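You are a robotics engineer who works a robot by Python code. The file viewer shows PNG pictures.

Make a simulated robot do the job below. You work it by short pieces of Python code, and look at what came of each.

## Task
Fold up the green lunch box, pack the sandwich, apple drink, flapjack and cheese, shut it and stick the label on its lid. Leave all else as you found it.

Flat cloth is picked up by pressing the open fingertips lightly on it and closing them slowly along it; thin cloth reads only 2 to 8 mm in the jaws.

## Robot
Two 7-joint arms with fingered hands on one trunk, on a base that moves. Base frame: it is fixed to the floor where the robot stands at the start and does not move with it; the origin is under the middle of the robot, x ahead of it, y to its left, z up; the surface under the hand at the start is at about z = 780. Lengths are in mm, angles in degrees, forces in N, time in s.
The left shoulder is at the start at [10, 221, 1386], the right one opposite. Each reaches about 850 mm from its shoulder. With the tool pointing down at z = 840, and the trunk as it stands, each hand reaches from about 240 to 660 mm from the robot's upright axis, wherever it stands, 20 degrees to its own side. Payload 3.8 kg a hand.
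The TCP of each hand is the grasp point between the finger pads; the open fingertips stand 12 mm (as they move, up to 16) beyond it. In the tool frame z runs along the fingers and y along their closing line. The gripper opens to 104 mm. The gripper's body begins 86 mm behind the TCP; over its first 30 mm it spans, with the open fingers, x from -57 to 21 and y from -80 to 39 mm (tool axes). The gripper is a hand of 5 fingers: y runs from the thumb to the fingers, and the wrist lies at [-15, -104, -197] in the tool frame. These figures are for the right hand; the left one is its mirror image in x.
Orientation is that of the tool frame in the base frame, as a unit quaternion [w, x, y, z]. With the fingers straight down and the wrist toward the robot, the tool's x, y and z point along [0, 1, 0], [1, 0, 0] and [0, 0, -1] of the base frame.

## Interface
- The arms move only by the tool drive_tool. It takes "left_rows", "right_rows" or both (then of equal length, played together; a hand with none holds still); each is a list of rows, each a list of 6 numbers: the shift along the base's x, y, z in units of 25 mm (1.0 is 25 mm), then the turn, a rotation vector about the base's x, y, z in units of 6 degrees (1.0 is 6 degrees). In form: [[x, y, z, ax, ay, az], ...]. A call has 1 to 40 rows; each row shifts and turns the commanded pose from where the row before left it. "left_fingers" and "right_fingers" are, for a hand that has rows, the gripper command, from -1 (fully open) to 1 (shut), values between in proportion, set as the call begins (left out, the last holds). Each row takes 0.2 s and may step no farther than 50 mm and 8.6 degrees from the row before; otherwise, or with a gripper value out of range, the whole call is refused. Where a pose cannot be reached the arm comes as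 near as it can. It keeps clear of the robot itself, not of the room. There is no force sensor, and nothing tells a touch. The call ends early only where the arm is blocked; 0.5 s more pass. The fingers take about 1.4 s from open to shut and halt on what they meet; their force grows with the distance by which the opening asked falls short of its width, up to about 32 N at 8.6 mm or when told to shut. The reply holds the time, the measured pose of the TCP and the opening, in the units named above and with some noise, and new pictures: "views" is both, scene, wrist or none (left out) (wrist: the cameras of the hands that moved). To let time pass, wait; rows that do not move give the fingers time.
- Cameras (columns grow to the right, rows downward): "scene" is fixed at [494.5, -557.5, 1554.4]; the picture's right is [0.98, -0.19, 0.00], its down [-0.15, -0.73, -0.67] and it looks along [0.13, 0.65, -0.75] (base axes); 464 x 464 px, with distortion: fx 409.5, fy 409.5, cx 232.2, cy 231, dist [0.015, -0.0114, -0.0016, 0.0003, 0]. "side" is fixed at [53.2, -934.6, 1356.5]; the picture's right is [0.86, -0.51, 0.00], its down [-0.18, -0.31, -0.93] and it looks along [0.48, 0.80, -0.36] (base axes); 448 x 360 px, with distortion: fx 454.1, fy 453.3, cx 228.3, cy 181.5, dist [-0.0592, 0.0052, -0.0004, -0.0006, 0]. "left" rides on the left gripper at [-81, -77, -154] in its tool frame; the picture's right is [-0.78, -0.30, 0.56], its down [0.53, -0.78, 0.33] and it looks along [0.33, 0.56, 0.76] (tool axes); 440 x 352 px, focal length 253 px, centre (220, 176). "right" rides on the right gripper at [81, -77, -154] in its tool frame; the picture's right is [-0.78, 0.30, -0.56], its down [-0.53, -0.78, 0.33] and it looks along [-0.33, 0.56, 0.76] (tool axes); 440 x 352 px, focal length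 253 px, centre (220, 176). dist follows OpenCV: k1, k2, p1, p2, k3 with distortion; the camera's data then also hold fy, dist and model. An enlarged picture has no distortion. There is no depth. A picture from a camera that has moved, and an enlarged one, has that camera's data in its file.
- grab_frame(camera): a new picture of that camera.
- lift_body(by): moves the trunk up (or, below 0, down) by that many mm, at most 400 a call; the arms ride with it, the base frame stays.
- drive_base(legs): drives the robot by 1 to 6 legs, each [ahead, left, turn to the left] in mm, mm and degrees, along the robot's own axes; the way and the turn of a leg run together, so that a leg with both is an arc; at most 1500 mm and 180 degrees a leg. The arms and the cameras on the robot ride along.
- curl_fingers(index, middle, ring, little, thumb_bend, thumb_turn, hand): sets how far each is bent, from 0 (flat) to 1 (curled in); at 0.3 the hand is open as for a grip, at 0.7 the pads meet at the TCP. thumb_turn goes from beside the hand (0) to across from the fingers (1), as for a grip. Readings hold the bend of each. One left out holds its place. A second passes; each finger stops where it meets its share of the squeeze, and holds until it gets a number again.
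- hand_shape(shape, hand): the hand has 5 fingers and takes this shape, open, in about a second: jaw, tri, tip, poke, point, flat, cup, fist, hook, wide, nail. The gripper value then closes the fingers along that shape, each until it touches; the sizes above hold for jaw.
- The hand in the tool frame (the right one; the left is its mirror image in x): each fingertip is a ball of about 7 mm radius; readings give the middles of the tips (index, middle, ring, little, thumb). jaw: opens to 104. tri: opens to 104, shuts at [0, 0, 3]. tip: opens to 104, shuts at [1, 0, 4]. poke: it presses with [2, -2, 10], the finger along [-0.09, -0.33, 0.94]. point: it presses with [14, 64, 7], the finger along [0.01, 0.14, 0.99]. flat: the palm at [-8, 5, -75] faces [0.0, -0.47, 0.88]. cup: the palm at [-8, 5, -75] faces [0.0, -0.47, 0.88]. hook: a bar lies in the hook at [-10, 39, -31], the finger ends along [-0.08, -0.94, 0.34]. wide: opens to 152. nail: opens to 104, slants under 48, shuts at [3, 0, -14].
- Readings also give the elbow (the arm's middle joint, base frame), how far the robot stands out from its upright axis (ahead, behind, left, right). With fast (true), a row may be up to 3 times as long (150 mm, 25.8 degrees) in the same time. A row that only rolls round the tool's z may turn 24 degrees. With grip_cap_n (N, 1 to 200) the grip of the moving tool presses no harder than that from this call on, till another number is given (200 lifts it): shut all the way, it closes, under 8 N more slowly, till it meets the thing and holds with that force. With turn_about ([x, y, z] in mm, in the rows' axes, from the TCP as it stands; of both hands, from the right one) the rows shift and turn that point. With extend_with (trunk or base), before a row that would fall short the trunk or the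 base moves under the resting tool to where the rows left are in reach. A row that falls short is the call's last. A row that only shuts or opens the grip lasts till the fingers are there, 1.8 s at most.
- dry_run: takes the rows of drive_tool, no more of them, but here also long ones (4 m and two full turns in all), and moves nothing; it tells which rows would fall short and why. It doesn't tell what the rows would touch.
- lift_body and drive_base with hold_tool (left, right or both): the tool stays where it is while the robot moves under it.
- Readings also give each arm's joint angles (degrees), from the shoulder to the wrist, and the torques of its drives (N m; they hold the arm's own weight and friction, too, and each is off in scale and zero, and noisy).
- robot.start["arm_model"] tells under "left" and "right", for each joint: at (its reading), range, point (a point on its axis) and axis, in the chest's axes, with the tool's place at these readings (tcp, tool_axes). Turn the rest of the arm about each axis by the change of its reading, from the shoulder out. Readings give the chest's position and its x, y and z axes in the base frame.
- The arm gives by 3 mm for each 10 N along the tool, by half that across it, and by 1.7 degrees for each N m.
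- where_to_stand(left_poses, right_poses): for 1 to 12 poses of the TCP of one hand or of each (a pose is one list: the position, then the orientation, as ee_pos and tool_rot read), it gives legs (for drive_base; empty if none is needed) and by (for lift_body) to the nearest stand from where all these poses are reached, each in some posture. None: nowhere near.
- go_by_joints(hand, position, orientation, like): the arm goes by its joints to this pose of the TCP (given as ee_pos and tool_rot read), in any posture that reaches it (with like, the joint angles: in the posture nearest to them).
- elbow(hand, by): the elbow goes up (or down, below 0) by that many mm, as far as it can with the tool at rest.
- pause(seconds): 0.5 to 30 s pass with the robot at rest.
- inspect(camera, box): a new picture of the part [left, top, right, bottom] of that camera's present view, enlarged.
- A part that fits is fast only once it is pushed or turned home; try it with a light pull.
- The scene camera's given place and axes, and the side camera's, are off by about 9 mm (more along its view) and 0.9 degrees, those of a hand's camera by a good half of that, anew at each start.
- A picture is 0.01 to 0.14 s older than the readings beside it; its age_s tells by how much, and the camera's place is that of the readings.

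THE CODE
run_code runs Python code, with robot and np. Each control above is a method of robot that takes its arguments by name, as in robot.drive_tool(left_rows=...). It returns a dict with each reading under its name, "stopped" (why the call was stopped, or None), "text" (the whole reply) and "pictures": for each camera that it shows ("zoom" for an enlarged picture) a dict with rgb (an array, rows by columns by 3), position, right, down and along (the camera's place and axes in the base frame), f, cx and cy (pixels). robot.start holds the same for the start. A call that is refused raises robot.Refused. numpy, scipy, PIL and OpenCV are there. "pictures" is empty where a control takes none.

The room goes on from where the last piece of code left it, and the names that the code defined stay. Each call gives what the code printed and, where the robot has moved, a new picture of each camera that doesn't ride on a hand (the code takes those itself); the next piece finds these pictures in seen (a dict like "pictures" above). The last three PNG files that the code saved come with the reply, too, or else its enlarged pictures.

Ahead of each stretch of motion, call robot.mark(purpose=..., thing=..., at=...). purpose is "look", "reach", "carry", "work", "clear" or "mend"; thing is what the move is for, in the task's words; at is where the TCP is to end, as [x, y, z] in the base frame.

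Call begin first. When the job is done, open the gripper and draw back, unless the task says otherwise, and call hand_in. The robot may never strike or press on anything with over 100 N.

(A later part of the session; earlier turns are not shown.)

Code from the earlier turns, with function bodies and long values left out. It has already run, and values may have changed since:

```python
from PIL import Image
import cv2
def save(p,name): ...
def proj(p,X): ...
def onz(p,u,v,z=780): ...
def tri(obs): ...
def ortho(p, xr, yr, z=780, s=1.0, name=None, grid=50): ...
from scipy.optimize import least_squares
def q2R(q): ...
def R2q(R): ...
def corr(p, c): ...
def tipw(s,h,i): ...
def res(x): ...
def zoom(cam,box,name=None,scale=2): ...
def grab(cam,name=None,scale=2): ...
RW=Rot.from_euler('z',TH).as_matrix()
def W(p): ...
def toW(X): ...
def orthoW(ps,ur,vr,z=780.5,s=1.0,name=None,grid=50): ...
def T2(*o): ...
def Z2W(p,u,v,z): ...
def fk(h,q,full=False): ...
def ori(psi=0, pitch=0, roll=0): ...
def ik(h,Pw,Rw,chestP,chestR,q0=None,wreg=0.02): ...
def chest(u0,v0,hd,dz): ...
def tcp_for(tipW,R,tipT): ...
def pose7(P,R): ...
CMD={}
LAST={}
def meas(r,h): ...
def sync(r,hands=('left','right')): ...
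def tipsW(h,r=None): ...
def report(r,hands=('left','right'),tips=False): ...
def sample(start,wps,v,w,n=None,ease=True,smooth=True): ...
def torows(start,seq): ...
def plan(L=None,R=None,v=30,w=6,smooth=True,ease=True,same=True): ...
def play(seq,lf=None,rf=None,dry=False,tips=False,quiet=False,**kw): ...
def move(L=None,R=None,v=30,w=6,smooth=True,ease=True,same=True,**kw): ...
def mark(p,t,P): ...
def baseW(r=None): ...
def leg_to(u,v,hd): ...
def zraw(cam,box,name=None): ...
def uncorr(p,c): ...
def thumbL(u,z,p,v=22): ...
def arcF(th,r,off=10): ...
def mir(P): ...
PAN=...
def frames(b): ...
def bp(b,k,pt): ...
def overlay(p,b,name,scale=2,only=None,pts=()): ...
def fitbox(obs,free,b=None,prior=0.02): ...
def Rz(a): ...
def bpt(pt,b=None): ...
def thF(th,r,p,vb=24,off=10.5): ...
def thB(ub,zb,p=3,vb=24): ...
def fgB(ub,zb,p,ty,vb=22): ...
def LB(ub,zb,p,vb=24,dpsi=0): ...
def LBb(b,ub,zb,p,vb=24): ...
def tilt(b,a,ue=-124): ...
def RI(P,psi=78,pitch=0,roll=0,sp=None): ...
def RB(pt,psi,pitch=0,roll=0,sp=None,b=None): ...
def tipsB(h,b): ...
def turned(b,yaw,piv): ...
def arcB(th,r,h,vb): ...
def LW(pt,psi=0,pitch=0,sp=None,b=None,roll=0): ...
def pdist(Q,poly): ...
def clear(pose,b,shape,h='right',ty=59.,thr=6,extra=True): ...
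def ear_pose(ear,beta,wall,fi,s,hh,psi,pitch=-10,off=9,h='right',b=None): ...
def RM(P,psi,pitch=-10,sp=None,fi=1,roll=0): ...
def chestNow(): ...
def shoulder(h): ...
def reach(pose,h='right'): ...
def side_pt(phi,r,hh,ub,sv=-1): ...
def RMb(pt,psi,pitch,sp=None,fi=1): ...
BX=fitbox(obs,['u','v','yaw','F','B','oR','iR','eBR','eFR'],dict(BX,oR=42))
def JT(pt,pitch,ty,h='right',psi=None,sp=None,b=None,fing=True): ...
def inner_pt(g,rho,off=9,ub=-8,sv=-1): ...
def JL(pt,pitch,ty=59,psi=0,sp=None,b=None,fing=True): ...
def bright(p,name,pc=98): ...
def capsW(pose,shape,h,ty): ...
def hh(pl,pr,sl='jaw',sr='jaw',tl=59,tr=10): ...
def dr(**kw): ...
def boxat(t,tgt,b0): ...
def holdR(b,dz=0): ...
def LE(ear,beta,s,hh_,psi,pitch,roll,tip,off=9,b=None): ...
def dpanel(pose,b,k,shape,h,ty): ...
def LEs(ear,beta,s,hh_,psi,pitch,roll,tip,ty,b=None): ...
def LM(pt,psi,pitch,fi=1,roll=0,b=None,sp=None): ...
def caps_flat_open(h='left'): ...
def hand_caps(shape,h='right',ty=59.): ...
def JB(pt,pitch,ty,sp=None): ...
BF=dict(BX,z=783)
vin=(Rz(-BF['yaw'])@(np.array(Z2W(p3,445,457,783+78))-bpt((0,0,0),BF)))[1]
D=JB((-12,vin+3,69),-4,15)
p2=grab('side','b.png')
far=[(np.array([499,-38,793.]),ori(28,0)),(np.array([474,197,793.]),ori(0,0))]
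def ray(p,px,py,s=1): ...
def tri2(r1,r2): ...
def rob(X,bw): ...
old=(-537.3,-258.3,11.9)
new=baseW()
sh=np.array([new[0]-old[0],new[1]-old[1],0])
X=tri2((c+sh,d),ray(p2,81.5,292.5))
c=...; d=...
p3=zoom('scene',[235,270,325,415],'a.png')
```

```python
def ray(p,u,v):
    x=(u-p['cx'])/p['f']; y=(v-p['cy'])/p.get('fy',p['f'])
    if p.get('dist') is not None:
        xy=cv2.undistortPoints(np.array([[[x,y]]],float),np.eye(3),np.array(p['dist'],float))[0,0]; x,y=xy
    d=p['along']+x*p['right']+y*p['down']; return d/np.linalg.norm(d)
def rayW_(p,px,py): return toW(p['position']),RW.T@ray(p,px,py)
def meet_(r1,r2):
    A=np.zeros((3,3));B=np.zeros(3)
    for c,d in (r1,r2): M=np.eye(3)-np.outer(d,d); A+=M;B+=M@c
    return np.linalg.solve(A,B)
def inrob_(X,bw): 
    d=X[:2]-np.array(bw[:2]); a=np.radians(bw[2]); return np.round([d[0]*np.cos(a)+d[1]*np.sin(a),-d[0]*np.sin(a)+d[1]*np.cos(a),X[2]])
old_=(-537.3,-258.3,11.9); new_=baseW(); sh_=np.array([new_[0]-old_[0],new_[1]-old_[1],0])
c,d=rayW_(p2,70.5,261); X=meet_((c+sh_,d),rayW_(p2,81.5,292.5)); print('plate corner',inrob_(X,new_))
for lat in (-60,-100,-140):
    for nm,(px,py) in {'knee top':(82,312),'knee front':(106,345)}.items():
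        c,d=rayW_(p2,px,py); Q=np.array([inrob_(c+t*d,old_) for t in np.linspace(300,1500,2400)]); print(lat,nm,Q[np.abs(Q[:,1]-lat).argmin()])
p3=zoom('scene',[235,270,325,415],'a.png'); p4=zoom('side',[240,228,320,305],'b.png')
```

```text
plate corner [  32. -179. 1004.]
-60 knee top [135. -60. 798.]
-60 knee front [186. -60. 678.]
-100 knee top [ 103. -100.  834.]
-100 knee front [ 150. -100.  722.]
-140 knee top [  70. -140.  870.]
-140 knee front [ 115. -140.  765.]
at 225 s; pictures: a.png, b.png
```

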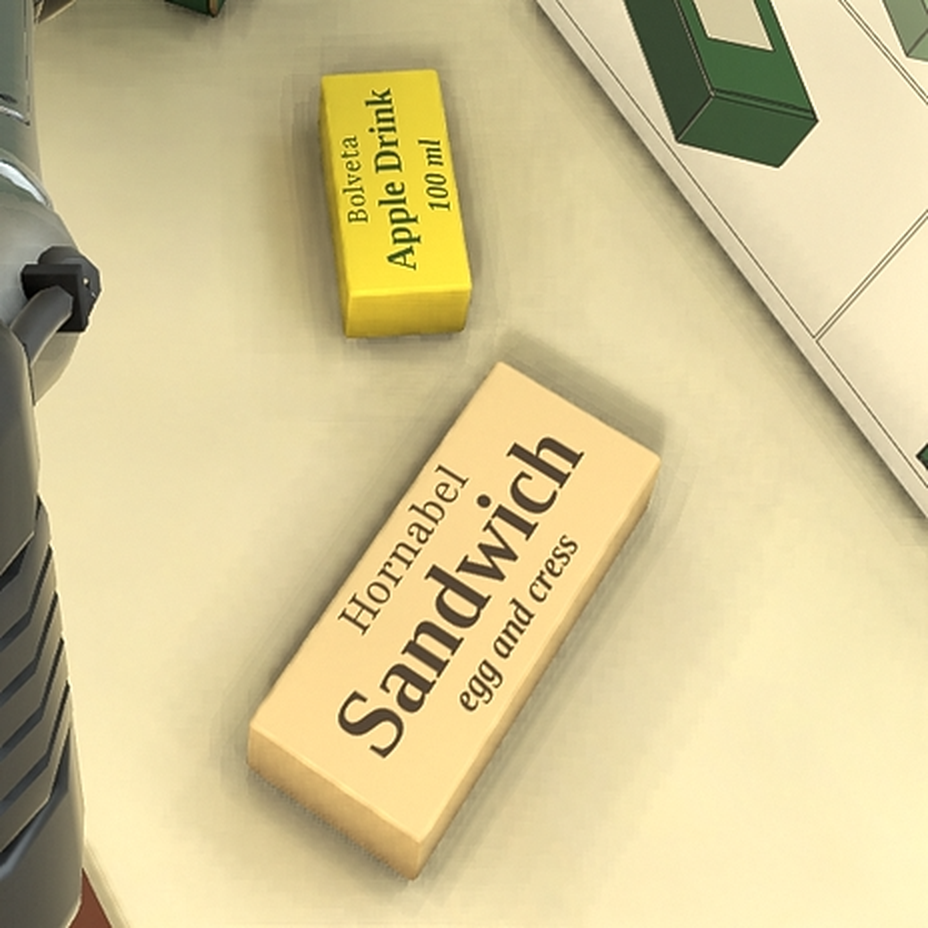

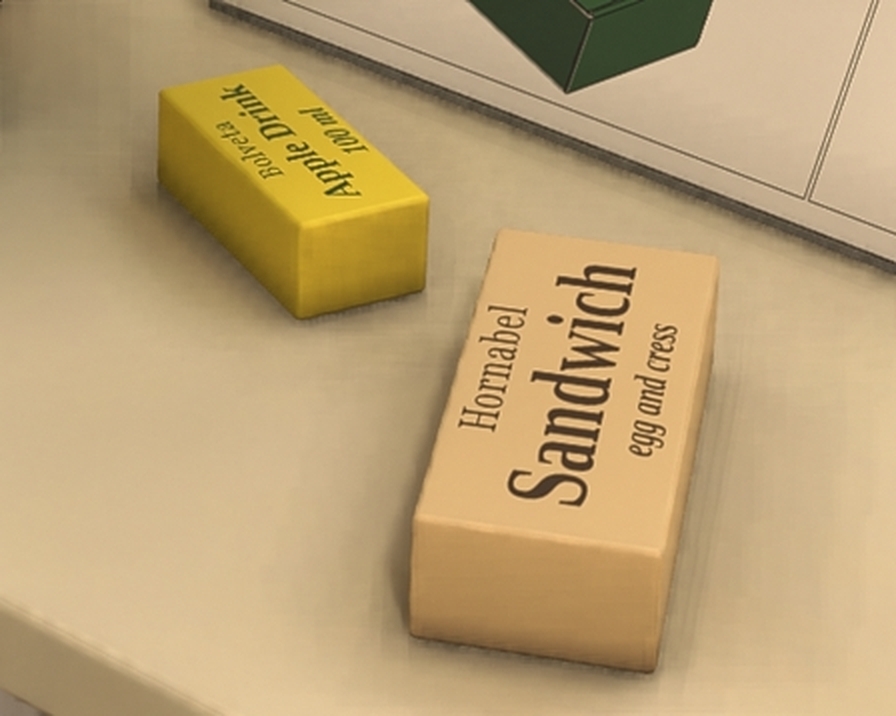

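```python
def icorner(it,c): return np.array([it[0],it[1],780])+Rz(it[2])@np.array([c[0]*it[3]/2,c[1]*it[4]/2,c[2]*it[5]])
def fititem(obs,it,free=range(6)):
    it=np.array(it,float); free=list(free)
    def f(x):
        t=it.copy(); t[free]=x; out=[]
        for p,c,u,v in obs:
            X=W(icorner(t,c)); out+=list((proj(p,X)[0]-[u/2,v/2])*((X-p['position'])@p['along'])/p['f'])
        return out
    s=least_squares(f,it[free]); it[free]=s.x; print(np.round(it,1),'res',np.round(s.fun,1)); return it
SW=fititem([(p3,(1,1,1),499,362),(p3,(1,-1,1),661,458),(p3,(-1,1,1),251,720),(p3,(-1,-1,1),423,843),(p3,(-1,1,0),248,762),(p3,(-1,-1,0),413,880),
 (p4,(1,1,1),498,230),(p4,(1,-1,1),718,256),(p4,(-1,1,1),413,516),(p4,(-1,-1,1),663,553),(p4,(-1,1,0),410,636),(p4,(-1,-1,0),655,672)],[3,-529,26.6,140,57,35])
DK=fititem([(p3,(1,1,1),321,75),(p3,(1,-1,1),437,69),(p3,(-1,1,1),347,296),(p3,(-1,-1,1),472,289),(p3,(-1,1,0),346,337),(p3,(-1,-1,0),465,331),
 (p4,(1,1,1),159,91),(p4,(1,-1,1),280,64),(p4,(-1,1,1),300,222),(p4,(-1,-1,1),429,196),(p4,(-1,1,0),300,319),(p4,(-1,-1,0),426,292),(p4,(1,1,0),158,183)],[59,-398,65,85,40,31])
def ditem(pose,it,shape,h,ty,z0=780):
    out={}
    for n,X,r in capsW(pose,shape,h,ty):
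        Y=(X-np.array([it[0],it[1],z0+it[5]/2]))@Rz(it[2]); q=np.abs(Y)-np.array(it[3:6])/2
        d=(np.linalg.norm(np.maximum(q,0),axis=1)+np.minimum(q.max(1),0)).min()-r
        if d<8: out[n]=min(out.get(n,99),round(float(d),1))
    return out
def inbox(it,ub,vb,ang=0,b=None):
    b=b or BF; P=bpt((ub,vb,0),b); return np.array([P[0],P[1],b['yaw']+ang,*it[3:6]])
def gripat(it,z,pitch,along=-8,dpsi=-90,z0=780):
    P=np.array([it[0],it[1],z0+z])+Rz(it[2])@np.array([along,0,0.]); return (P,ori(it[2]+dpsi,pitch))
BF=dict(BX,z=783)
for pit,z in ((10,23),(14,23)):
    g=gripat(SW,z,pit); print('pick',reach(g,'left'),ditem(g,DK,'jaw','left',48),clear(g,BF,'jaw','left',48))
    for vb in (-72,-66):
        g=gripat(inbox(SW,5,vb),z,pit,z0=783); print(' place',vb,reach(g,'left'),clear(g,BF,'jaw','left',41))
for pit,z in ((8,23),(14,23)):
    g=gripat(DK,z,pit); print('pick',reach(g,'left'),clear(g,BF,'jaw','left',40))
    g=gripat(inbox(DK,28,6),z,pit,z0=783); print(' place',clear(g,BF,'jaw','left',32),ditem(g,inbox(SW,5,-68),'jaw','left',32,783))
```

```text
[   2.2 -526.4   26.6  137.1   56.9   33.3] res [-0.1 -0.4  0.3  0.3  0.2  0.2  0.2 -0.8  0.4  0.5  0.8  0.1 -0.1 -0.2 -0.   0.5  0.   0.1 -0.4 -0.  -0.6  0.5 -0.6  0.9]
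[  58.4 -396.8   65.7   83.2   39.    29.4] res [ 0.6  0.3  0.   0.   1.1 -0.7  0.1 -0.8  0.1  0.6 -0.1  0.2 -0.2 -0.3  0.3 -0.1  0.   1.   0.   0.  -0.8  1.1 -0.4  0.1 -0.5 -0.1]
pick 604 {} t/table:3.7
 place -72 605 i/sR:2.8 i/iR:-1.8 i/eFR:1.0 i/oR:5.2 m/sR:2.8 m/iR:-1.8 m/eBR:1.0 m/oR:5.2 r/sR:3.0 r/iR:-1.3 r/eBR:1.8 r/oR:5.7 l/sR:3.6 l/iR:0.9 l/eBR:4.3 t/floor:4.9
 place -66 602 i/iR:4.2 m/iR:4.2 r/iR:4.7 t/floor:4.9
pick 597 {} t/table:0.5
 place -72 602 i/iR:0.2 i/eFR:3.0 m/iR:0.2 m/eBR:2.9 r/iR:0.9 r/eBR:4.0 l/iR:4.0 t/floor:2.2 t/table:5.2
 place -66 600 t/floor:2.2 t/table:5.2
pick 565 
 place l/lid:3.9 {'i': 2.1, 'm': 2.1, 'r': 3.7}
pick 552 t/table:2.4
 place l/lid:3.9 t/floor:4.3 {'i': 4.4, 'm': 4.4, 'r': 6.2}
at 225 s; pictures: none, as the robot has not moved
```

```python
GS=gripat(SW,22,7)
up=lambda g,dz,sp=None: (g[0]+[0,0,dz],g[1])+((sp,) if sp else ())
LPATH=[JB((-14,130,112),-3,15),LW((-40,70,150),-92,2,b=BF),LW((-90,-120,150),-97,6,b=BF),up(GS,75)]
P,R=CMD['right']
RPATH=[(P+[0,0,68],R),(P+[-50,-110,120],ori(40,15)),(np.array([-150,-560,950.]),ori(12,10)),(np.array([-212,-696,950.]),ori(0,10))]
sq=plan(L=LPATH,R=RPATH,v=36,w=6)
for i,(l,s) in enumerate(zip(sq['left'],sq['right'])):
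    print(i,np.round(s[0]),reach(s),clear(s,BF,'jaw','right',20),ditem(s,DK,'jaw','right',20),'| L',np.round(l[0]),reach(l,'left'),clear(l,BF,'jaw','left',48),hh(l,s,tl=48,tr=20))
print(dr(L=LPATH,R=RPATH,v=36)); 
PS=gripat(inbox(SW,5,-65),22,7,z0=783)
print(dr(L=LPATH+[GS,up(GS,100),up(PS,100),PS],v=36))
```

```text
0 [   1. -242.  844.] 456 i/F:5.6 {} | L [-64. -30. 875.] 508  (123, 'i', 'i')
1 [   1. -242.  876.] 445  {} | L [-64. -33. 901.] 502  (121, 'i', 'i')
2 [  -0. -244.  900.] 433  {} | L [-56. -56. 920.] 498  (99, 'i', 'i')
3 [ -10. -265.  919.] 405  {} | L [-43. -94. 931.] 497  (79, 'i', 'i')
4 [ -26. -300.  935.] 368  {} | L [ -29. -126.  932.] 502  (82, 'i', 'i')
5 [ -43. -338.  944.] 333  {} | L [ -12. -157.  932.] 513  (96, 'i', 'i')
6 [ -58. -370.  946.] 306  {} | L [   7. -189.  932.] 527  (110, 'i', 'i')
7 [ -73. -401.  947.] 281  {} | L [  24. -221.  932.] 542  (127, 'i', 'i')
8 [ -88. -432.  948.] 258  {} | L [  37. -254.  932.] 554  (145, 'i', 'i')
9 [-103. -464.  949.] 237  {} | L [  42. -286.  932.] 560  (159, 'i', 'i')
10 [-119. -496.  950.] 219  {} | L [  41. -319.  931.] 564  (169, 'i', 'i')
11 [-135. -527.  950.] 203  {} | L [  40. -352.  927.] 568  (179, 'i', 'i')
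12 [-150. -559.  950.] 191  {} | L [  38. -385.  921.] 573  (182, 'cam', 'i')
13 [-164. -591.  950.] 184  {} | L [  33. -418.  913.] 578  (184, 'cam', 'i')
14 [-179. -623.  950.] 182  {} | L [  25. -452.  903.] 583  (185, 'cam', 'i')
15 [-193. -655.  950.] 185  {} | L [  15. -486.  892.] 587  (185, 'cam', 'i')
16 [-206. -682.  950.] 191  {} | L [   3. -515.  882.] 590  (185, 'cam', 'i')
17 [-212. -696.  950.] 196  {} | L [  -5. -530.  877.] 591  (184, 'cam', 'i')
(18, 'left hand would fall short: row 17, 18 (row 17: joint 2 at its end (1 is at the shoulder); short by 34.0 mm and 1.0 degrees; the last pose is in reach with the trunk moved by -150.0 mm; with extend_with the robot looks for a place')
(35, 'left hand would fall short: row 16, 17, 18, 19, 20, 21, 22, 34, 35 (row 16: joint 2 at its end (1 is at the shoulder); short by 17.0 mm and 0.0 degrees; the last pose is in reach with the trunk moved by -100.0 mm; with extend_with')
at 225 s; pictures: scene, side
```

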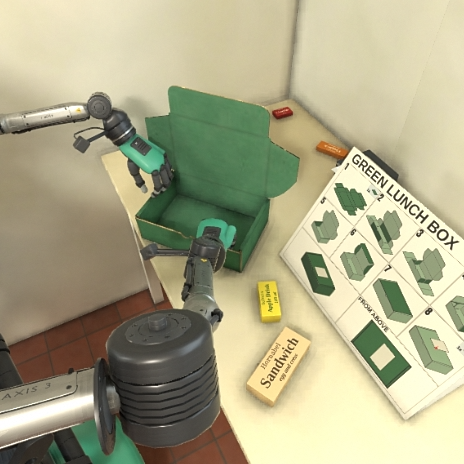

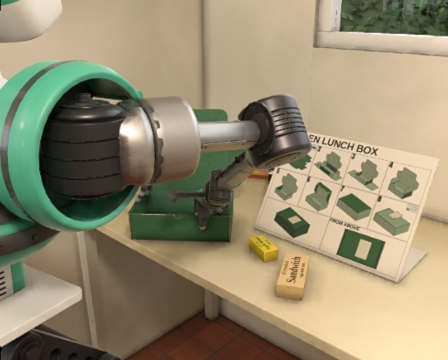

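```python
def robpose(x,y,z,psi,pitch,bw=None):
    bw=bw if bw is not None else baseW(); P=np.array([bw[0],bw[1],0])+Rz(bw[2])@np.array([x,y,z],float); return (P,ori(bw[2]+psi,pitch))
LPATH=[JB((-14,130,112),-3,15),robpose(490,130,930,-40,7)]
P,R=CMD['right']
RPATH=[(P+[0,0,68],R),(P+[-25,-110,85],ori(42,14)),robpose(460,-300,885,0,8)]
sq=plan(L=LPATH,R=RPATH,v=34,w=6)
for i,(l,s) in enumerate(zip(sq['left'],sq['right'])):
    print(i,np.round(s[0]),reach(s),clear(s,BF,'jaw','right',20),ditem(s,DK,'jaw','right',20),ditem(s,SW,'jaw','right',20),'| L',np.round(l[0]),reach(l,'left'),clear(l,BF,'jaw','left',48),hh(l,s,tl=48,tr=20))
print(dr(L=LPATH,R=RPATH,v=34))
b0=np.array(baseW()); b1=np.array([-480,-260,-25.])
for t in (0.25,0.5,0.75,1):
    bw=b0+t*(b1-b0); l=robpose(490,130,930,-40,7,bw); s=robpose(460,-300,885,0,8,bw); print(t,np.round(l[0]),clear(l,BF,'jaw','left',48,thr=30),np.round(s[0]))
```

```text
0 [   1. -242.  844.] 456 i/F:5.7 {} {} | L [-63. -30. 865.] 510  (122, 'i', 'i')
1 [   1. -242.  876.] 445  {} {} | L [-63. -30. 882.] 506  (121, 'i', 'i')
2 [   1. -242.  895.] 437  {} {} | L [-64. -32. 896.] 503  (121, 'i', 'i')
3 [  -4. -263.  902.] 417  {} {} | L [-64. -34. 903.] 496  (140, 'i', 'i')
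4 [ -13. -302.  907.] 390  {} {} | L [-66. -38. 909.] 484  (174, 'i', 'i')
5 [ -22. -342.  910.] 365  {} {} | L [-70. -43. 914.] 470  (210, 'i', 'i')
6 [ -29. -374.  910.] 346  {} {} | L [-75. -51. 919.] 455  (238, 'i', 'i')
7 [ -35. -406.  909.] 330  {} {} | L [-81. -60. 922.] 437  (264, 'i', 'i')
8 [ -42. -437.  906.] 317  {} {} | L [-89. -70. 925.] 418  (290, 'i', 'i')
9 [ -48. -469.  902.] 306  {} {} | L [-97. -82. 928.] 397  (296, 'cam', 'cam')
10 [ -54. -501.  896.] 299  {} {} | L [-107.  -96.  929.] 376  (301, 'cam', 'cam')
11 [ -59. -528.  889.] 295  {} {} | L [-116. -108.  930.] 357  (305, 'cam', 'cam')
12 [ -61. -542.  885.] 294  {} {} | L [-121. -115.  930.] 347  (307, 'cam', 'cam')
(13, 'every row is in reach')
0.25 [ -67. -170.  930.]  [ -77. -601.  885.]
0.5 [ -25. -228.  930.]  [-104. -652.  885.]
0.75 [   4. -289.  930.]  [-142. -695.  885.]
1 [  19. -349.  930.]  [-190. -726.  885.]
at 225 s; pictures: scene, side
```

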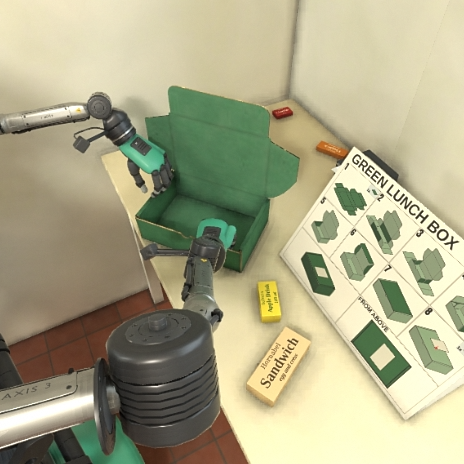

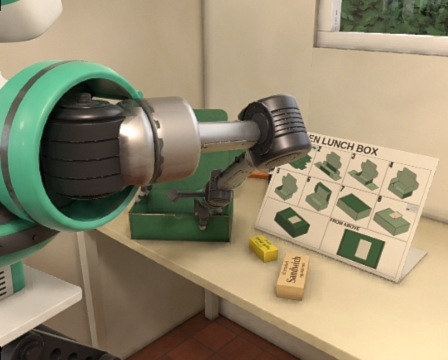

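```python
sq=plan(L=LPATH,R=RPATH,v=34,w=6); sq['right']=[CMD['right']]*2+sq['right']; sq['left']+= [sq['left'][-1]]*2
mark('clear','lunch box',LPATH[-1][0])
play(sq,rf=0.4)
p1=zoom('scene',[110,80,320,290],'a.png'); overlay(p1,BF,'a.png')
leg=leg_to(-480,-260,-25); print(leg)
mark('reach','sandwich',GS[0])
r=robot.drive_base(legs=[leg]); print(r['stopped']); LAST.update({k:v for k,v in r.items() if k!='pictures'}); sync(r); report(r); print(baseW(),shoulder('left'))
p3=grab('left','c.png'); overlay(p3,BF,'c.png')
```

```text
left: P [-119.9 -114.2  927.8] dev [ 0.8  0.8 -2.2] rot [0.1 0.3 0. ] w 15.2 elbow [-513.   41.  977.] q [  22.   31.  -18.  116. -135.   75.  172.]
right: P [ -59.5 -542.6  888.5] dev [ 2.  -0.6  3.5] rot [ 0.2  0.  -0.3] w 29.1 elbow [-374. -819. 1202.] q [ 103.   83. -126.  125.   27.  -43.   74.]
[84.80412023521504, 95.02717398064095, -36.900000000000006]
None
left: P [  18.7 -351.5  927.7] dev [0. 0. 0.] rot [0. 0. 0.] w 15.2 elbow [-200.   11.  977.] q [  22.   31.  -18.  116. -135.   75.  172.]
right: P [-188.7 -728.5  888.5] dev [0. 0. 0.] rot [0. 0. 0.] w 29.1 elbow [-605. -758. 1203.] q [ 103.   83. -126.  125.   27.  -43.   74.]
[-479.1 -262.7  -25. ] [-353.8  -73.6 1212.1]
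at 232 s; pictures: scene, side, a.png, c.png
```

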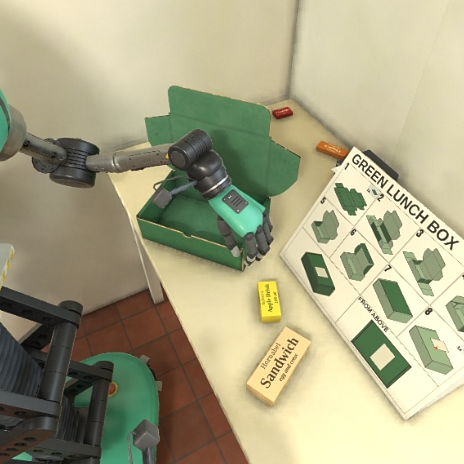

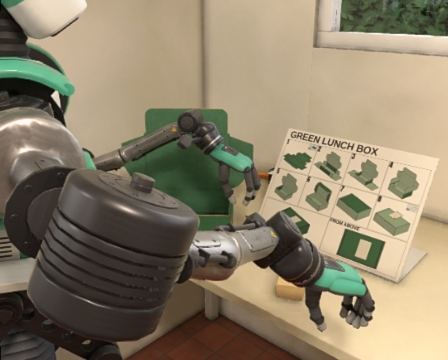

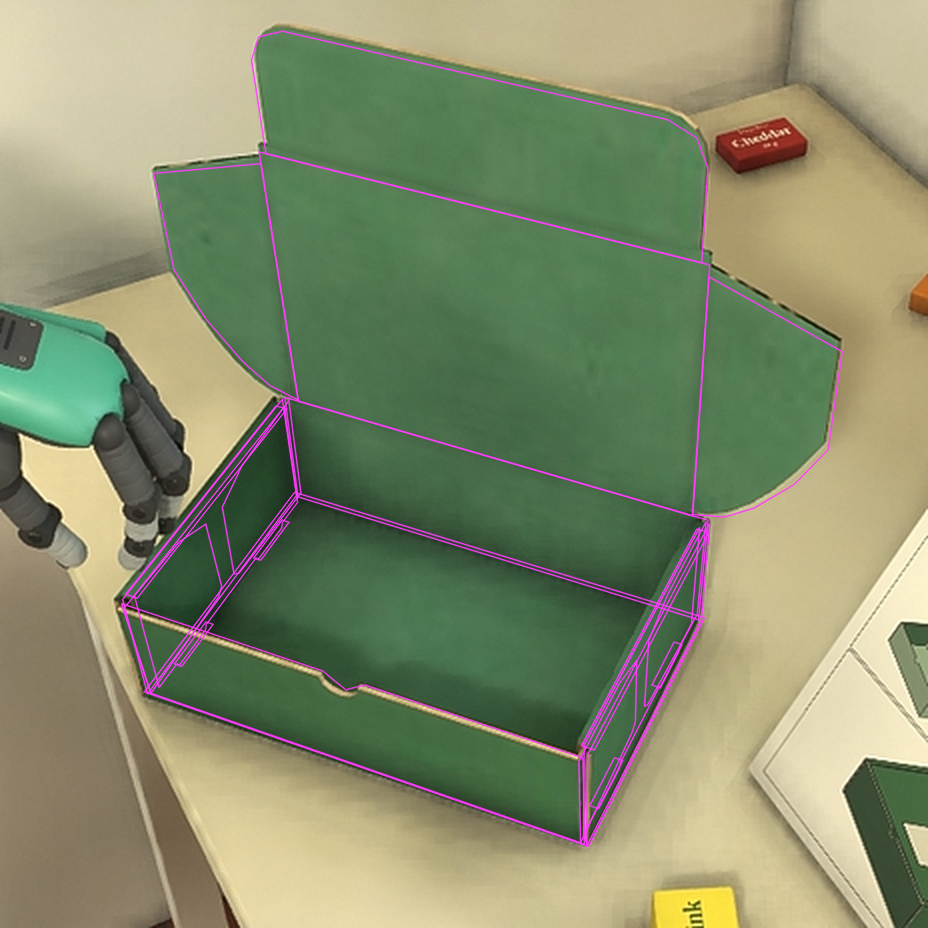

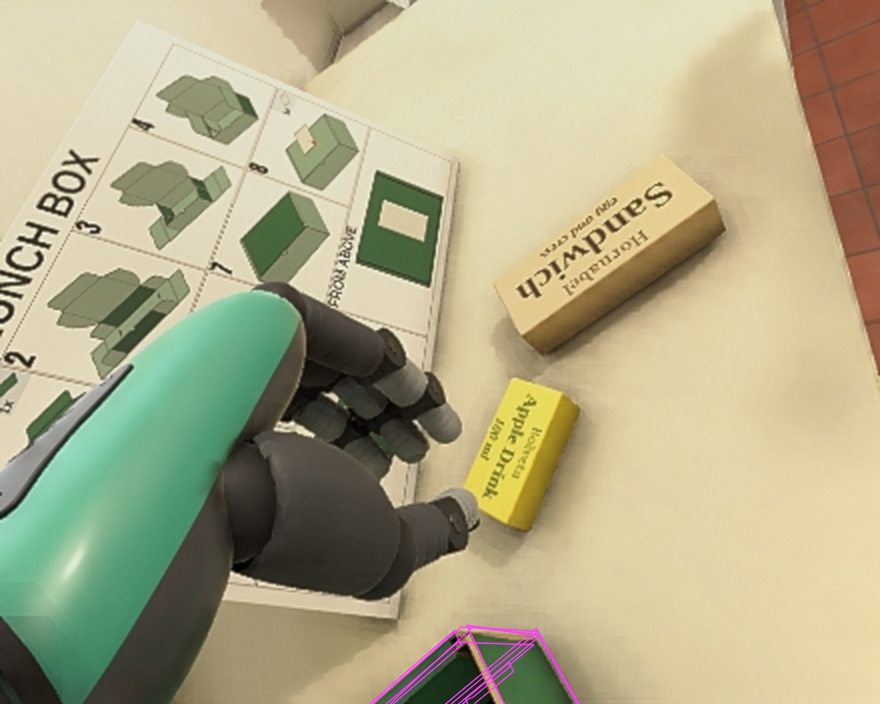

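```python
import inspect as _i
ps=grab('scene','s0.png'); pd=grab('side','d0.png'); pl=grab('left','l0.png')
```

```text
at 232 s; pictures: s0.png, d0.png, l0.png
```

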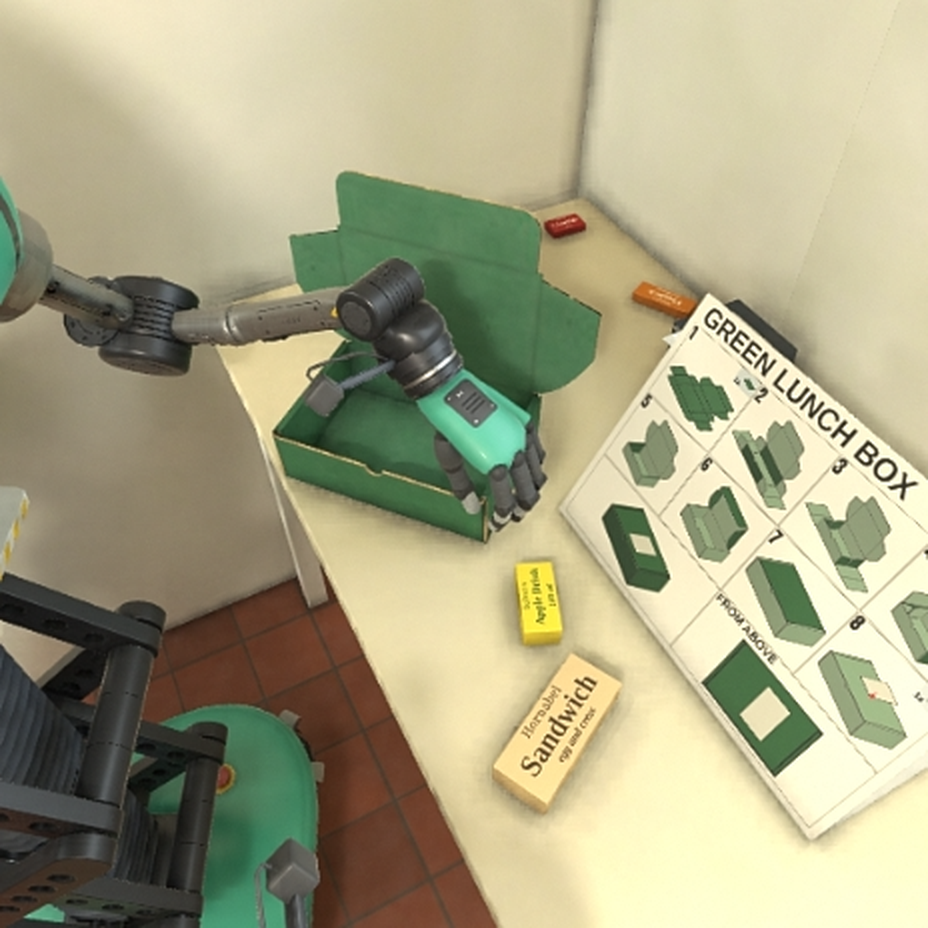

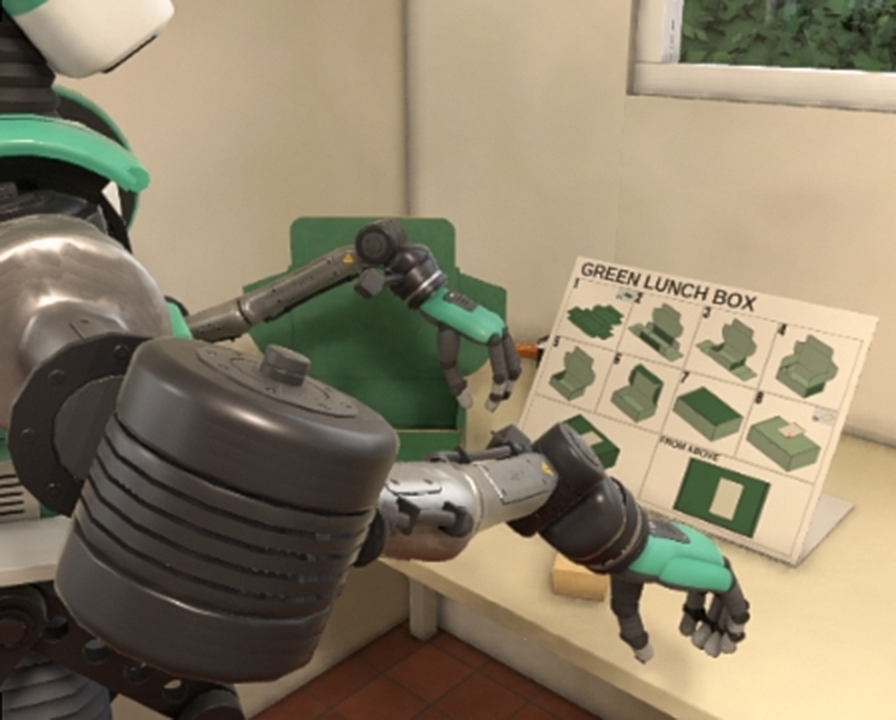

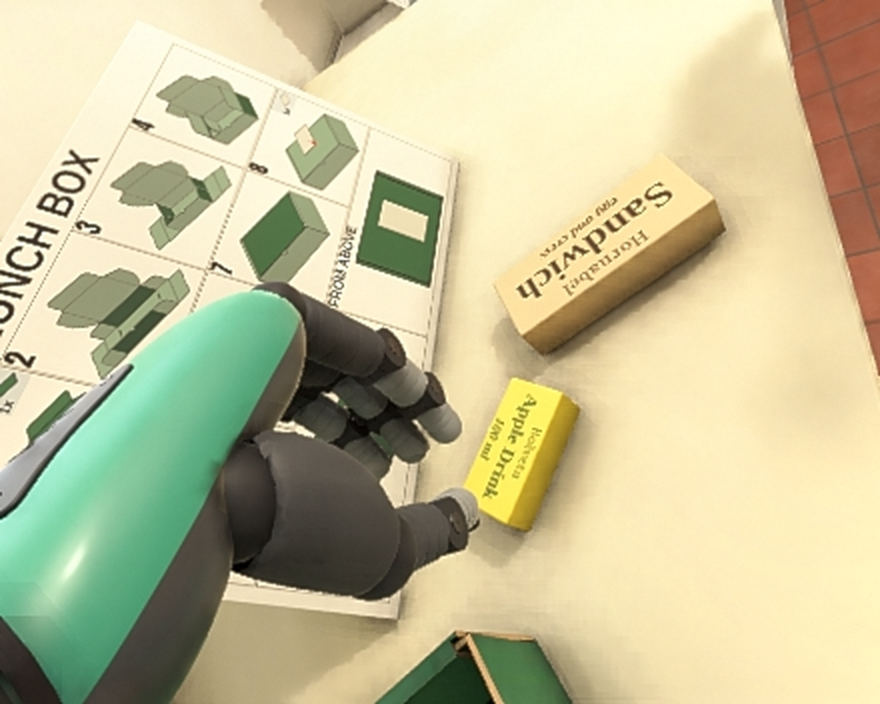

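```python
GS=gripat(SW,22,7); PS=gripat(inbox(SW,5,-65),22,7,z0=783)
GD=gripat(DK,20,10); PD=gripat(inbox(DK,28,6),20,10,z0=783)
for n,g in (('GS',GS),('PS',PS),('GD',GD),('PD',PD)):
    q,e,pts=ik('left',*g,*chestNow()); print(n,np.round(g[0]),reach(g,'left'),np.round(q),round(e,1),np.round(pts[3]))
    q,e,pts=ik('left',*g,*chestNow(),q0=LAST['left_joint angles']); print('   flip',np.round(q),round(e,1),np.round(pts[3]))
    q,e,pts=ik('right',*g,*chestNow()); print('   right',reach(g,'right'),np.round(q),round(e,1),np.round(pts[3]))
print(dr(L=[up(GS,60),GS]))
print(dr(L=[up(GS,60),GS,up(GS,110),up(PS,110),PS]))
print(dr(L=[up(GS,60),GS,up(GS,110),up(PS,110),PS,up(PS,110),up(GD,100),GD]))
print(LAST["left joints allow a turn about the tool's z of"])
```

```text
GS [  -5. -530.  802.] 457 [ 34.  10. -44.  82.  25. -53.   4.] 0.0 [-192. -113.  970.]
   flip [  27.    1.  -31.   82. -161.   57.  172.] 0.0 [-234. -139.  952.]
   right 494 [ 39.   5. -54.  78. -14. -93.  86.] 0.0 [-378. -552.  981.]
PS [  76. -190.  805.] 386 [ -1.  22.  10. 105.  46. -65. -33.] 0.0 [-299.   29.  942.]
   flip [  -2.   32.    4.  105. -129.   58.  154.] 0.0 [-285.   68.  964.]
   right 671 [ 58. -23. -90.  53.  12. -79. 109.] 75.8 [-293. -434. 1061.]
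GD [  55. -404.  800.] 404 [ 20.  16. -34.  97.  -7. -63.  40.] 0.0 [-236.  -55.  944.]
   flip [   9.   -1.   -4.   97. -164.   52.  172.] 62.5 [-311. -104.  923.]
   right 490 [ 40.  -1. -61.  73. -11. -68.  64.] 0.0 [-362. -523.  985.]
PD [  49. -120.  803.] 376 [-12.  22.  22. 109.  58. -63. -43.] 0.0 [-347.   57.  950.]
   flip [ -16.   31.   18.  109. -118.   56.  142.] 0.0 [-338.   96.  973.]
   right 701 [ 52. -23. -90.  60.   3. -80. 111.] 105.4 [-311. -426. 1037.]
(10, 'every row is in reach')
(29, 'every row is in reach')
(44, 'left hand would fall short: row 19, 20, 21, 22 (row 19: joint 5, 7 at its end (1 is at the shoulder); short by 73.0 mm and 7.0 degrees; another posture of the arm reaches the last pose; with extend_with the robot looks for a place')
[360.0, -10.0]
at 232 s; pictures: scene, side
```

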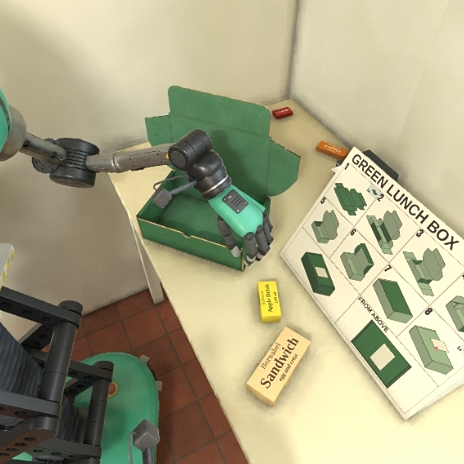

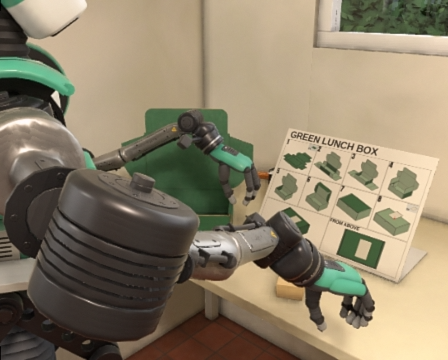

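```python
def qpose(h,q):
    cp,cr=chestNow(); p,r,pts=fk(h,q,True); return toW(cp+cr@p),RW.T@cr@r,toW(pts@cr.T+cp)
q0=np.array(LAST['left_joint angles'])
for dz in (80,150):
    T=up(GS,dz); q1,e,_=ik('left',*T,*chestNow()); print(np.round(q1))
    for t in np.linspace(0,1,11):
        P,R,pts=qpose('left',q0+t*(q1-q0)); a=CMD['left'][0]; d=T[0]-a; s=np.clip((P-a)@d/(d@d),0,1)
        print(round(t,1),np.round(P),'off',round(np.linalg.norm(P-a-s*d)),'z',np.round(R[:,2],2),'wrist',np.round(pts[5]),'elb',np.round(pts[3]),clear((P,R),BF,'jaw','left',30,thr=40),hh((P,R),CMD['right']))
```

```text
[ 39.  12. -43.  91.  27. -65.   7.]
0.0 [  19. -350.  928.] off 2 z [ 0.1 -0.1 -1. ] wrist [ -20. -229. 1112.] elb [-200.   11.  977.]  (307, 'cam', 'cam')
0.1 [  -6. -421.  966.] off 57 z [ 0.1 -0.4 -0.9] wrist [ -18. -245. 1105.] elb [-197.   -1.  975.]  (246, 'i', 'cam')
0.2 [ -22. -472. 1021.] off 124 z [ 0.1 -0.7 -0.7] wrist [ -18. -262. 1099.] elb [-193.  -13.  974.]  (205, 'i', 'cam')
0.3 [ -18. -503. 1079.] off 185 z [ 0.1 -0.8 -0.5] wrist [ -18. -280. 1093.] elb [-190.  -26.  973.]  (218, 'i', 'cam')
0.4 [   8. -517. 1123.] off 230 z [ 0.2 -0.9 -0.3] wrist [ -19. -298. 1087.] elb [-187.  -38.  973.]  (246, 'cam', 'cam')
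0.5 [  48. -522. 1138.] off 250 z [ 0.4 -0.9 -0.2] wrist [ -22. -316. 1082.] elb [-184.  -51.  974.]  (228, 'cam', 'cam')
0.6 [  87. -524. 1119.] off 243 z [ 0.5 -0.8 -0.3] wrist [ -25. -335. 1078.] elb [-181.  -64.  975.]  (214, 'cam', 'cam')
0.7 [ 110. -529. 1069.] off 210 z [ 0.5 -0.7 -0.5] wrist [ -30. -354. 1074.] elb [-178.  -76.  977.]  (200, 'cam', 'cam')
0.8 [ 102. -535. 1001.] off 155 z [ 0.5 -0.5 -0.7] wrist [ -35. -372. 1071.] elb [-176.  -89.  979.]  (181, 'cam', 'cam')
0.9 [  62. -537.  933.] off 83 z [ 0.3 -0.3 -0.9] wrist [ -41. -391. 1068.] elb [-174. -102.  982.]  (157, 'cam', 'cam')
1.0 [  -5. -530.  882.] off 0 z [ 0.1 -0.1 -1. ] wrist [ -49. -409. 1065.] elb [-172. -114.  985.]  (136, 'cam', 'cam')
[ 45.  12. -42.  96.  31. -73.  10.]
0.0 [  19. -350.  928.] off 2 z [ 0.1 -0.1 -1. ] wrist [ -20. -229. 1112.] elb [-200.   11.  977.]  (307, 'cam', 'cam')
0.1 [  -5. -424.  978.] off 42 z [ 0.1 -0.4 -0.9] wrist [ -19. -246. 1112.] elb [-194.   -2.  976.]  (245, 'i', 'cam')
0.2 [ -20. -476. 1045.] off 101 z [ 0.1 -0.7 -0.7] wrist [ -18. -263. 1112.] elb [-188.  -15.  977.]  (210, 'i', 'cam')
0.3 [ -15. -504. 1114.] off 164 z [ 0.1 -0.9 -0.5] wrist [ -19. -281. 1113.] elb [-183.  -29.  978.]  (237, 'i', 'cam')
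0.4 [  12. -514. 1167.] off 217 z [ 0.2 -0.9 -0.2] wrist [ -20. -299. 1114.] elb [-177.  -42.  980.]  (253, 'cam', 'cam')
0.5 [  53. -514. 1190.] off 245 z [ 0.4 -0.9 -0.1] wrist [ -22. -317. 1116.] elb [-172.  -56.  983.]  (241, 'cam', 'cam')
0.6 [  94. -516. 1175.] off 244 z [ 0.5 -0.8 -0.2] wrist [ -26. -336. 1119.] elb [-166.  -69.  986.]  (233, 'cam', 'cam')
0.7 [ 116. -524. 1128.] off 213 z [ 0.6 -0.7 -0.5] wrist [ -30. -354. 1122.] elb [-161.  -83.  990.]  (222, 'cam', 'cam')
0.8 [ 106. -534. 1063.] off 157 z [ 0.5 -0.6 -0.7] wrist [ -35. -373. 1126.] elb [-157.  -96.  995.]  (201, 'cam', 'cam')
0.9 [  63. -539.  999.] off 83 z [ 0.3 -0.3 -0.9] wrist [ -41. -391. 1131.] elb [-153. -109. 1001.]  (171, 'cam', 'cam')
1.0 [  -5. -530.  952.] off 0 z [ 0.1 -0.1 -1. ] wrist [ -49. -409. 1135.] elb [-149. -122. 1008.]  (147, 'cam', 'cam')
at 232 s; pictures: none, as the robot has not moved
```

```python
T=up(GS,110); q1,e,_=ik('left',*T,*chestNow()); p7=pose7(*T)
mark('reach','sandwich',GS[0])
try:
    r=robot.go_by_joints(hand='left',position=[float(a) for a in p7[:3]],orientation=[float(a) for a in p7[3:]],like=[float(round(a,1)) for a in q1])
    report(r,['left']); sync(r,['left']); print(r['text'][:300])
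except robot.Refused as ex:
    print('refused',ex)
```

```text
left: P [  -4.3 -531.6  912.5] dev [ -23.  -180.2  -15.2] rot [-0.6 -0.2  1.5] w 15.1 elbow [-163. -116.  995.] q [ 41.  12. -42.  94.  29. -69.   8.]
clock: 236.2
left_ee_pos: [636.1, -264.9, 912.5]
left_tool_rot: [0.058, 0.927, 0.37, 0.024]
left_width: 15.1
left_shape: jaw
left_bend: [0.64, 0.63, 0.64, 0.64, 0.64, 1.0]
left_fingertips: [[-6.0, 15.0, 3.5], [10.8, 16.2, 4.4], [27.1, 16.3, -0.7], [42.7, 18.3, -11.7], [-0.2, -16.1, 3.5]]
left_joint
at 236 s; pictures: scene, side
```

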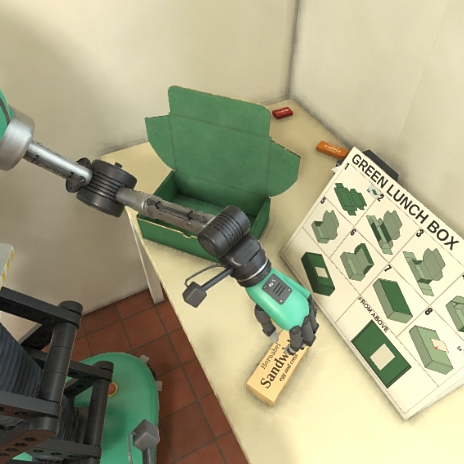

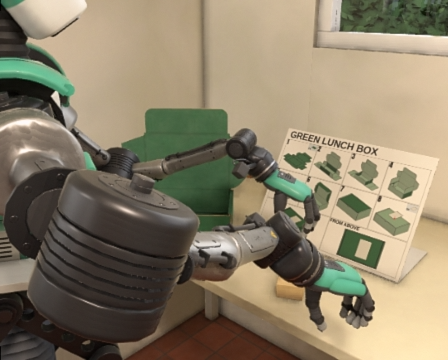

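```python
def drawitem(p,its,name,scale=2,z0=0):
    im=np.array(Image.fromarray(np.asarray(p['rgb']).astype(np.uint8)).resize((p['rgb'].shape[1]*scale,p['rgb'].shape[0]*scale),Image.LANCZOS))
    for it in its:
        cs=[(-1,-1),(-1,1),(1,1),(1,-1)]
        E=[((*cs[i],z),(*cs[(i+1)%4],z)) for i in range(4) for z in (0,1)]+[((*c,0),(*c,1)) for c in cs]
        for a,c in E:
            A=W(icorner(it,a)+[0,0,z0]); C=W(icorner(it,c)+[0,0,z0]); uv=proj(p,np.array([A,C]))*scale-0.5
            if np.abs(uv).max()<5000: cv2.line(im,tuple((uv[0]*16).astype(int)),tuple((uv[1]*16).astype(int)),(255,60,255),1,cv2.LINE_AA,4)
    Image.fromarray(im).save(name)
pl=grab('left'); drawitem(pl,[SW,DK],'l0.png')
pz=zoom('scene',[120,70,320,290]); overlay(pz,BF,'s0.png')
for g,n in ((GS,'GS'),(PS,'PS')):
    print(n,ditem(g,SW if n=='GS' else inbox(SW,5,-65),'jaw','left',48 if n=='GS' else 41,z0=780 if n=='GS' else 783),clear(g,BF,'jaw','left',48 if n=='GS' else 41,thr=15))
```

```text
GS {} t/table:5.2
PS {'i': 5.1, 'm': 5.1, 'r': 4.7, 'l': 6.8, 't': 3.4} i/eFR:6.6 i/oR:10.8 i/sR:7.3 i/iR:3.9 i/eBR:13.7 m/eBR:6.6 m/oR:10.8 m/sR:7.3 m/iR:3.9 m/eFR:14.1 r/eBR:7.3 r/oR:11.2 r/sR:7.4 r/iR:4.2 l/eBR:9.1 l/oR:12.7 l/sR:8.2 l/iR:5.7 t/floor:6.0 t/table:9.0
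at 236 s; pictures: l0.png, s0.png
```

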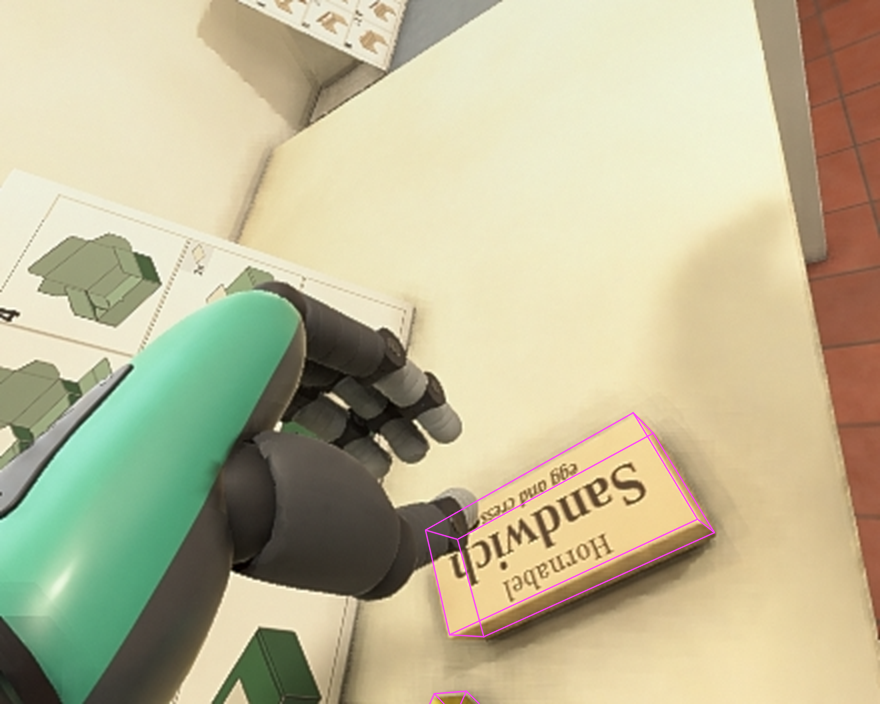

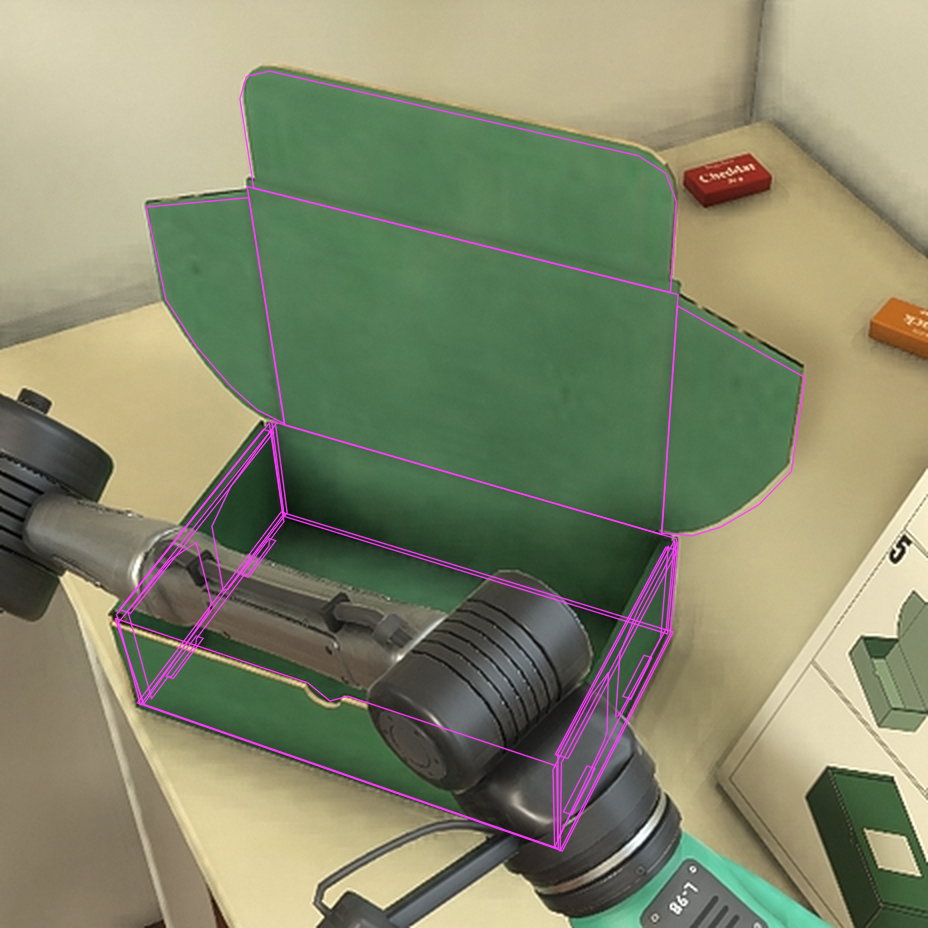

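```python
GS=gripat(SW,22,7)
mark('reach','sandwich',GS[0])
r=move(L=[up(GS,40),GS],v=18,lf=-0.58,tips=True)
r=robot.drive_tool(left_rows=[[0]*6],left_fingers=1,grip_cap_n=12); report(r,['left'],True)
pl=grab('left'); drawitem(pl,[SW,DK],'l0.png')
```

```text
left: P [  -6.3 -529.7  801.4] dev [-1.4  0.3 -0.6] rot [0.2 0.1 0.2] w 80.9 elbow [-182. -106.  978.] q [ 37.  13. -49.  82.  27. -52.   8.]
   tips [[10.1, -574.5, 802.6], [25.3, -567.8, 803.7], [39.4, -561.3, 807.5], [50.5, -550.0, 820.8], [-28.7, -486.0, 792.9]] bend [0.39, 0.39, 0.38, 0.41, 0.4, 0.99]
left: P [  -6.4 -529.8  801.4] dev [-1.4  0.2 -0.6] rot [0.2 0.1 0.2] w 53.5 elbow [-182. -106.  978.] q [ 37.  13. -49.  82.  26. -52.   8.]
   tips [[2.8, -561.0, 801.6], [18.4, -553.9, 801.4], [31.8, -546.0, 805.7], [48.2, -540.9, 817.6], [-23.8, -496.2, 793.8]] bend [0.51, 0.51, 0.51, 0.5, 0.47, 1.0]
at 240 s; pictures: scene, side, l0.png
```

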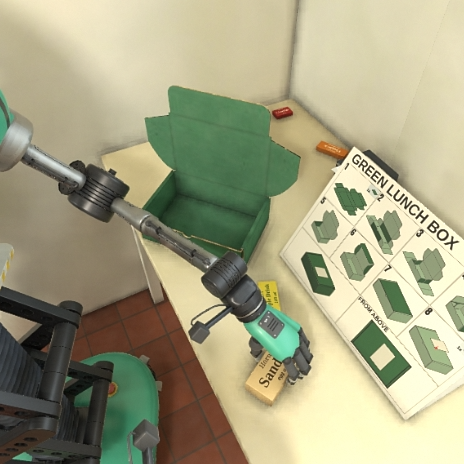

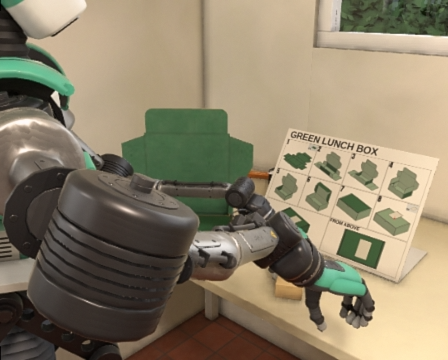

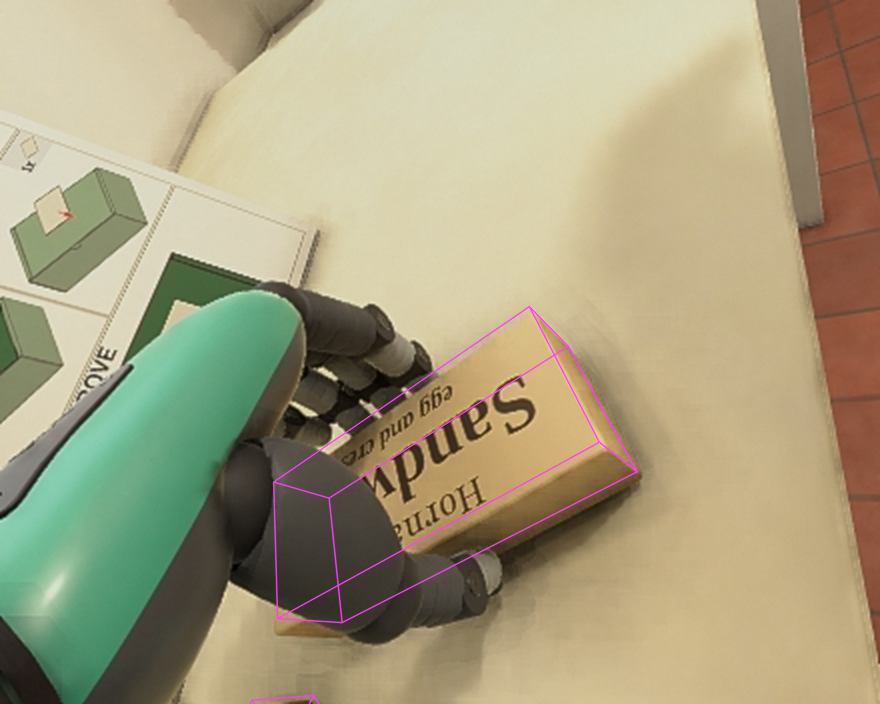

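```python
def itemclear(pose,g,it,b):
    # item held with grasp g, hand at pose
    P,R=pose[:2]; pts=np.array([icorner(it,(a,c,z)) for a in np.linspace(-1,1,7) for c in (-1,0,1) for z in (0,1)])
    X=P+((pts-g[0])@g[1])@R.T; best=(999,'')
    for k,(Rk,tk) in frames(b).items():
        if k=='floor': continue
        d=pdist((X-tk)@Rk,PAN[k][3]).min()
        if d<best[0]: best=(round(float(d),1),k)
    return best
PS=gripat(inbox(SW,4,-62),22,7,z0=783)
mid=(bpt((-14,-200,0),BF)*[1,1,0]+[0,0,912],PS[1])
wp=[up(GS,70),mid,up(PS,100)]
sq=plan(L=wp,v=32)
for p in sq['left']: print(np.round(p[0]),itemclear(p,GS,SW,BF),clear(p,BF,'jaw','left',36,thr=15))
print(dr(L=wp+[PS]))
```

```text
[  -5. -530.  819.] (173.2, 'oR') 
[  -5. -530.  851.] (172.8, 'eFR') 
[  -5. -530.  873.] (172.7, 'eFR') 
[   1. -524.  881.] (165.5, 'eFR') 
[  16. -509.  889.] (150.4, 'oR') 
[  37. -486.  895.] (131.0, 'oR') 
[  62. -457.  900.] (114.1, 'oR') 
[  89. -425.  905.] (101.5, 'oR') 
[ 113. -391.  908.] (87.7, 'oR') 
[ 133. -358.  910.] (73.6, 'dR') 
[ 147. -326.  912.] (41.5, 'dR') 
[ 151. -299.  912.] (21.6, 'dR') l/card:14.6
[ 145. -273.  912.] (10.6, 'dR') 
[ 130. -247.  911.] (6.2, 'dR') 
[ 108. -221.  909.] (7.1, 'dR') 
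[  86. -200.  907.] (11.0, 'lid') 
[  73. -188.  905.] (13.8, 'lid') 
(22, 'every row is in reach')
at 240 s; pictures: scene, side
```

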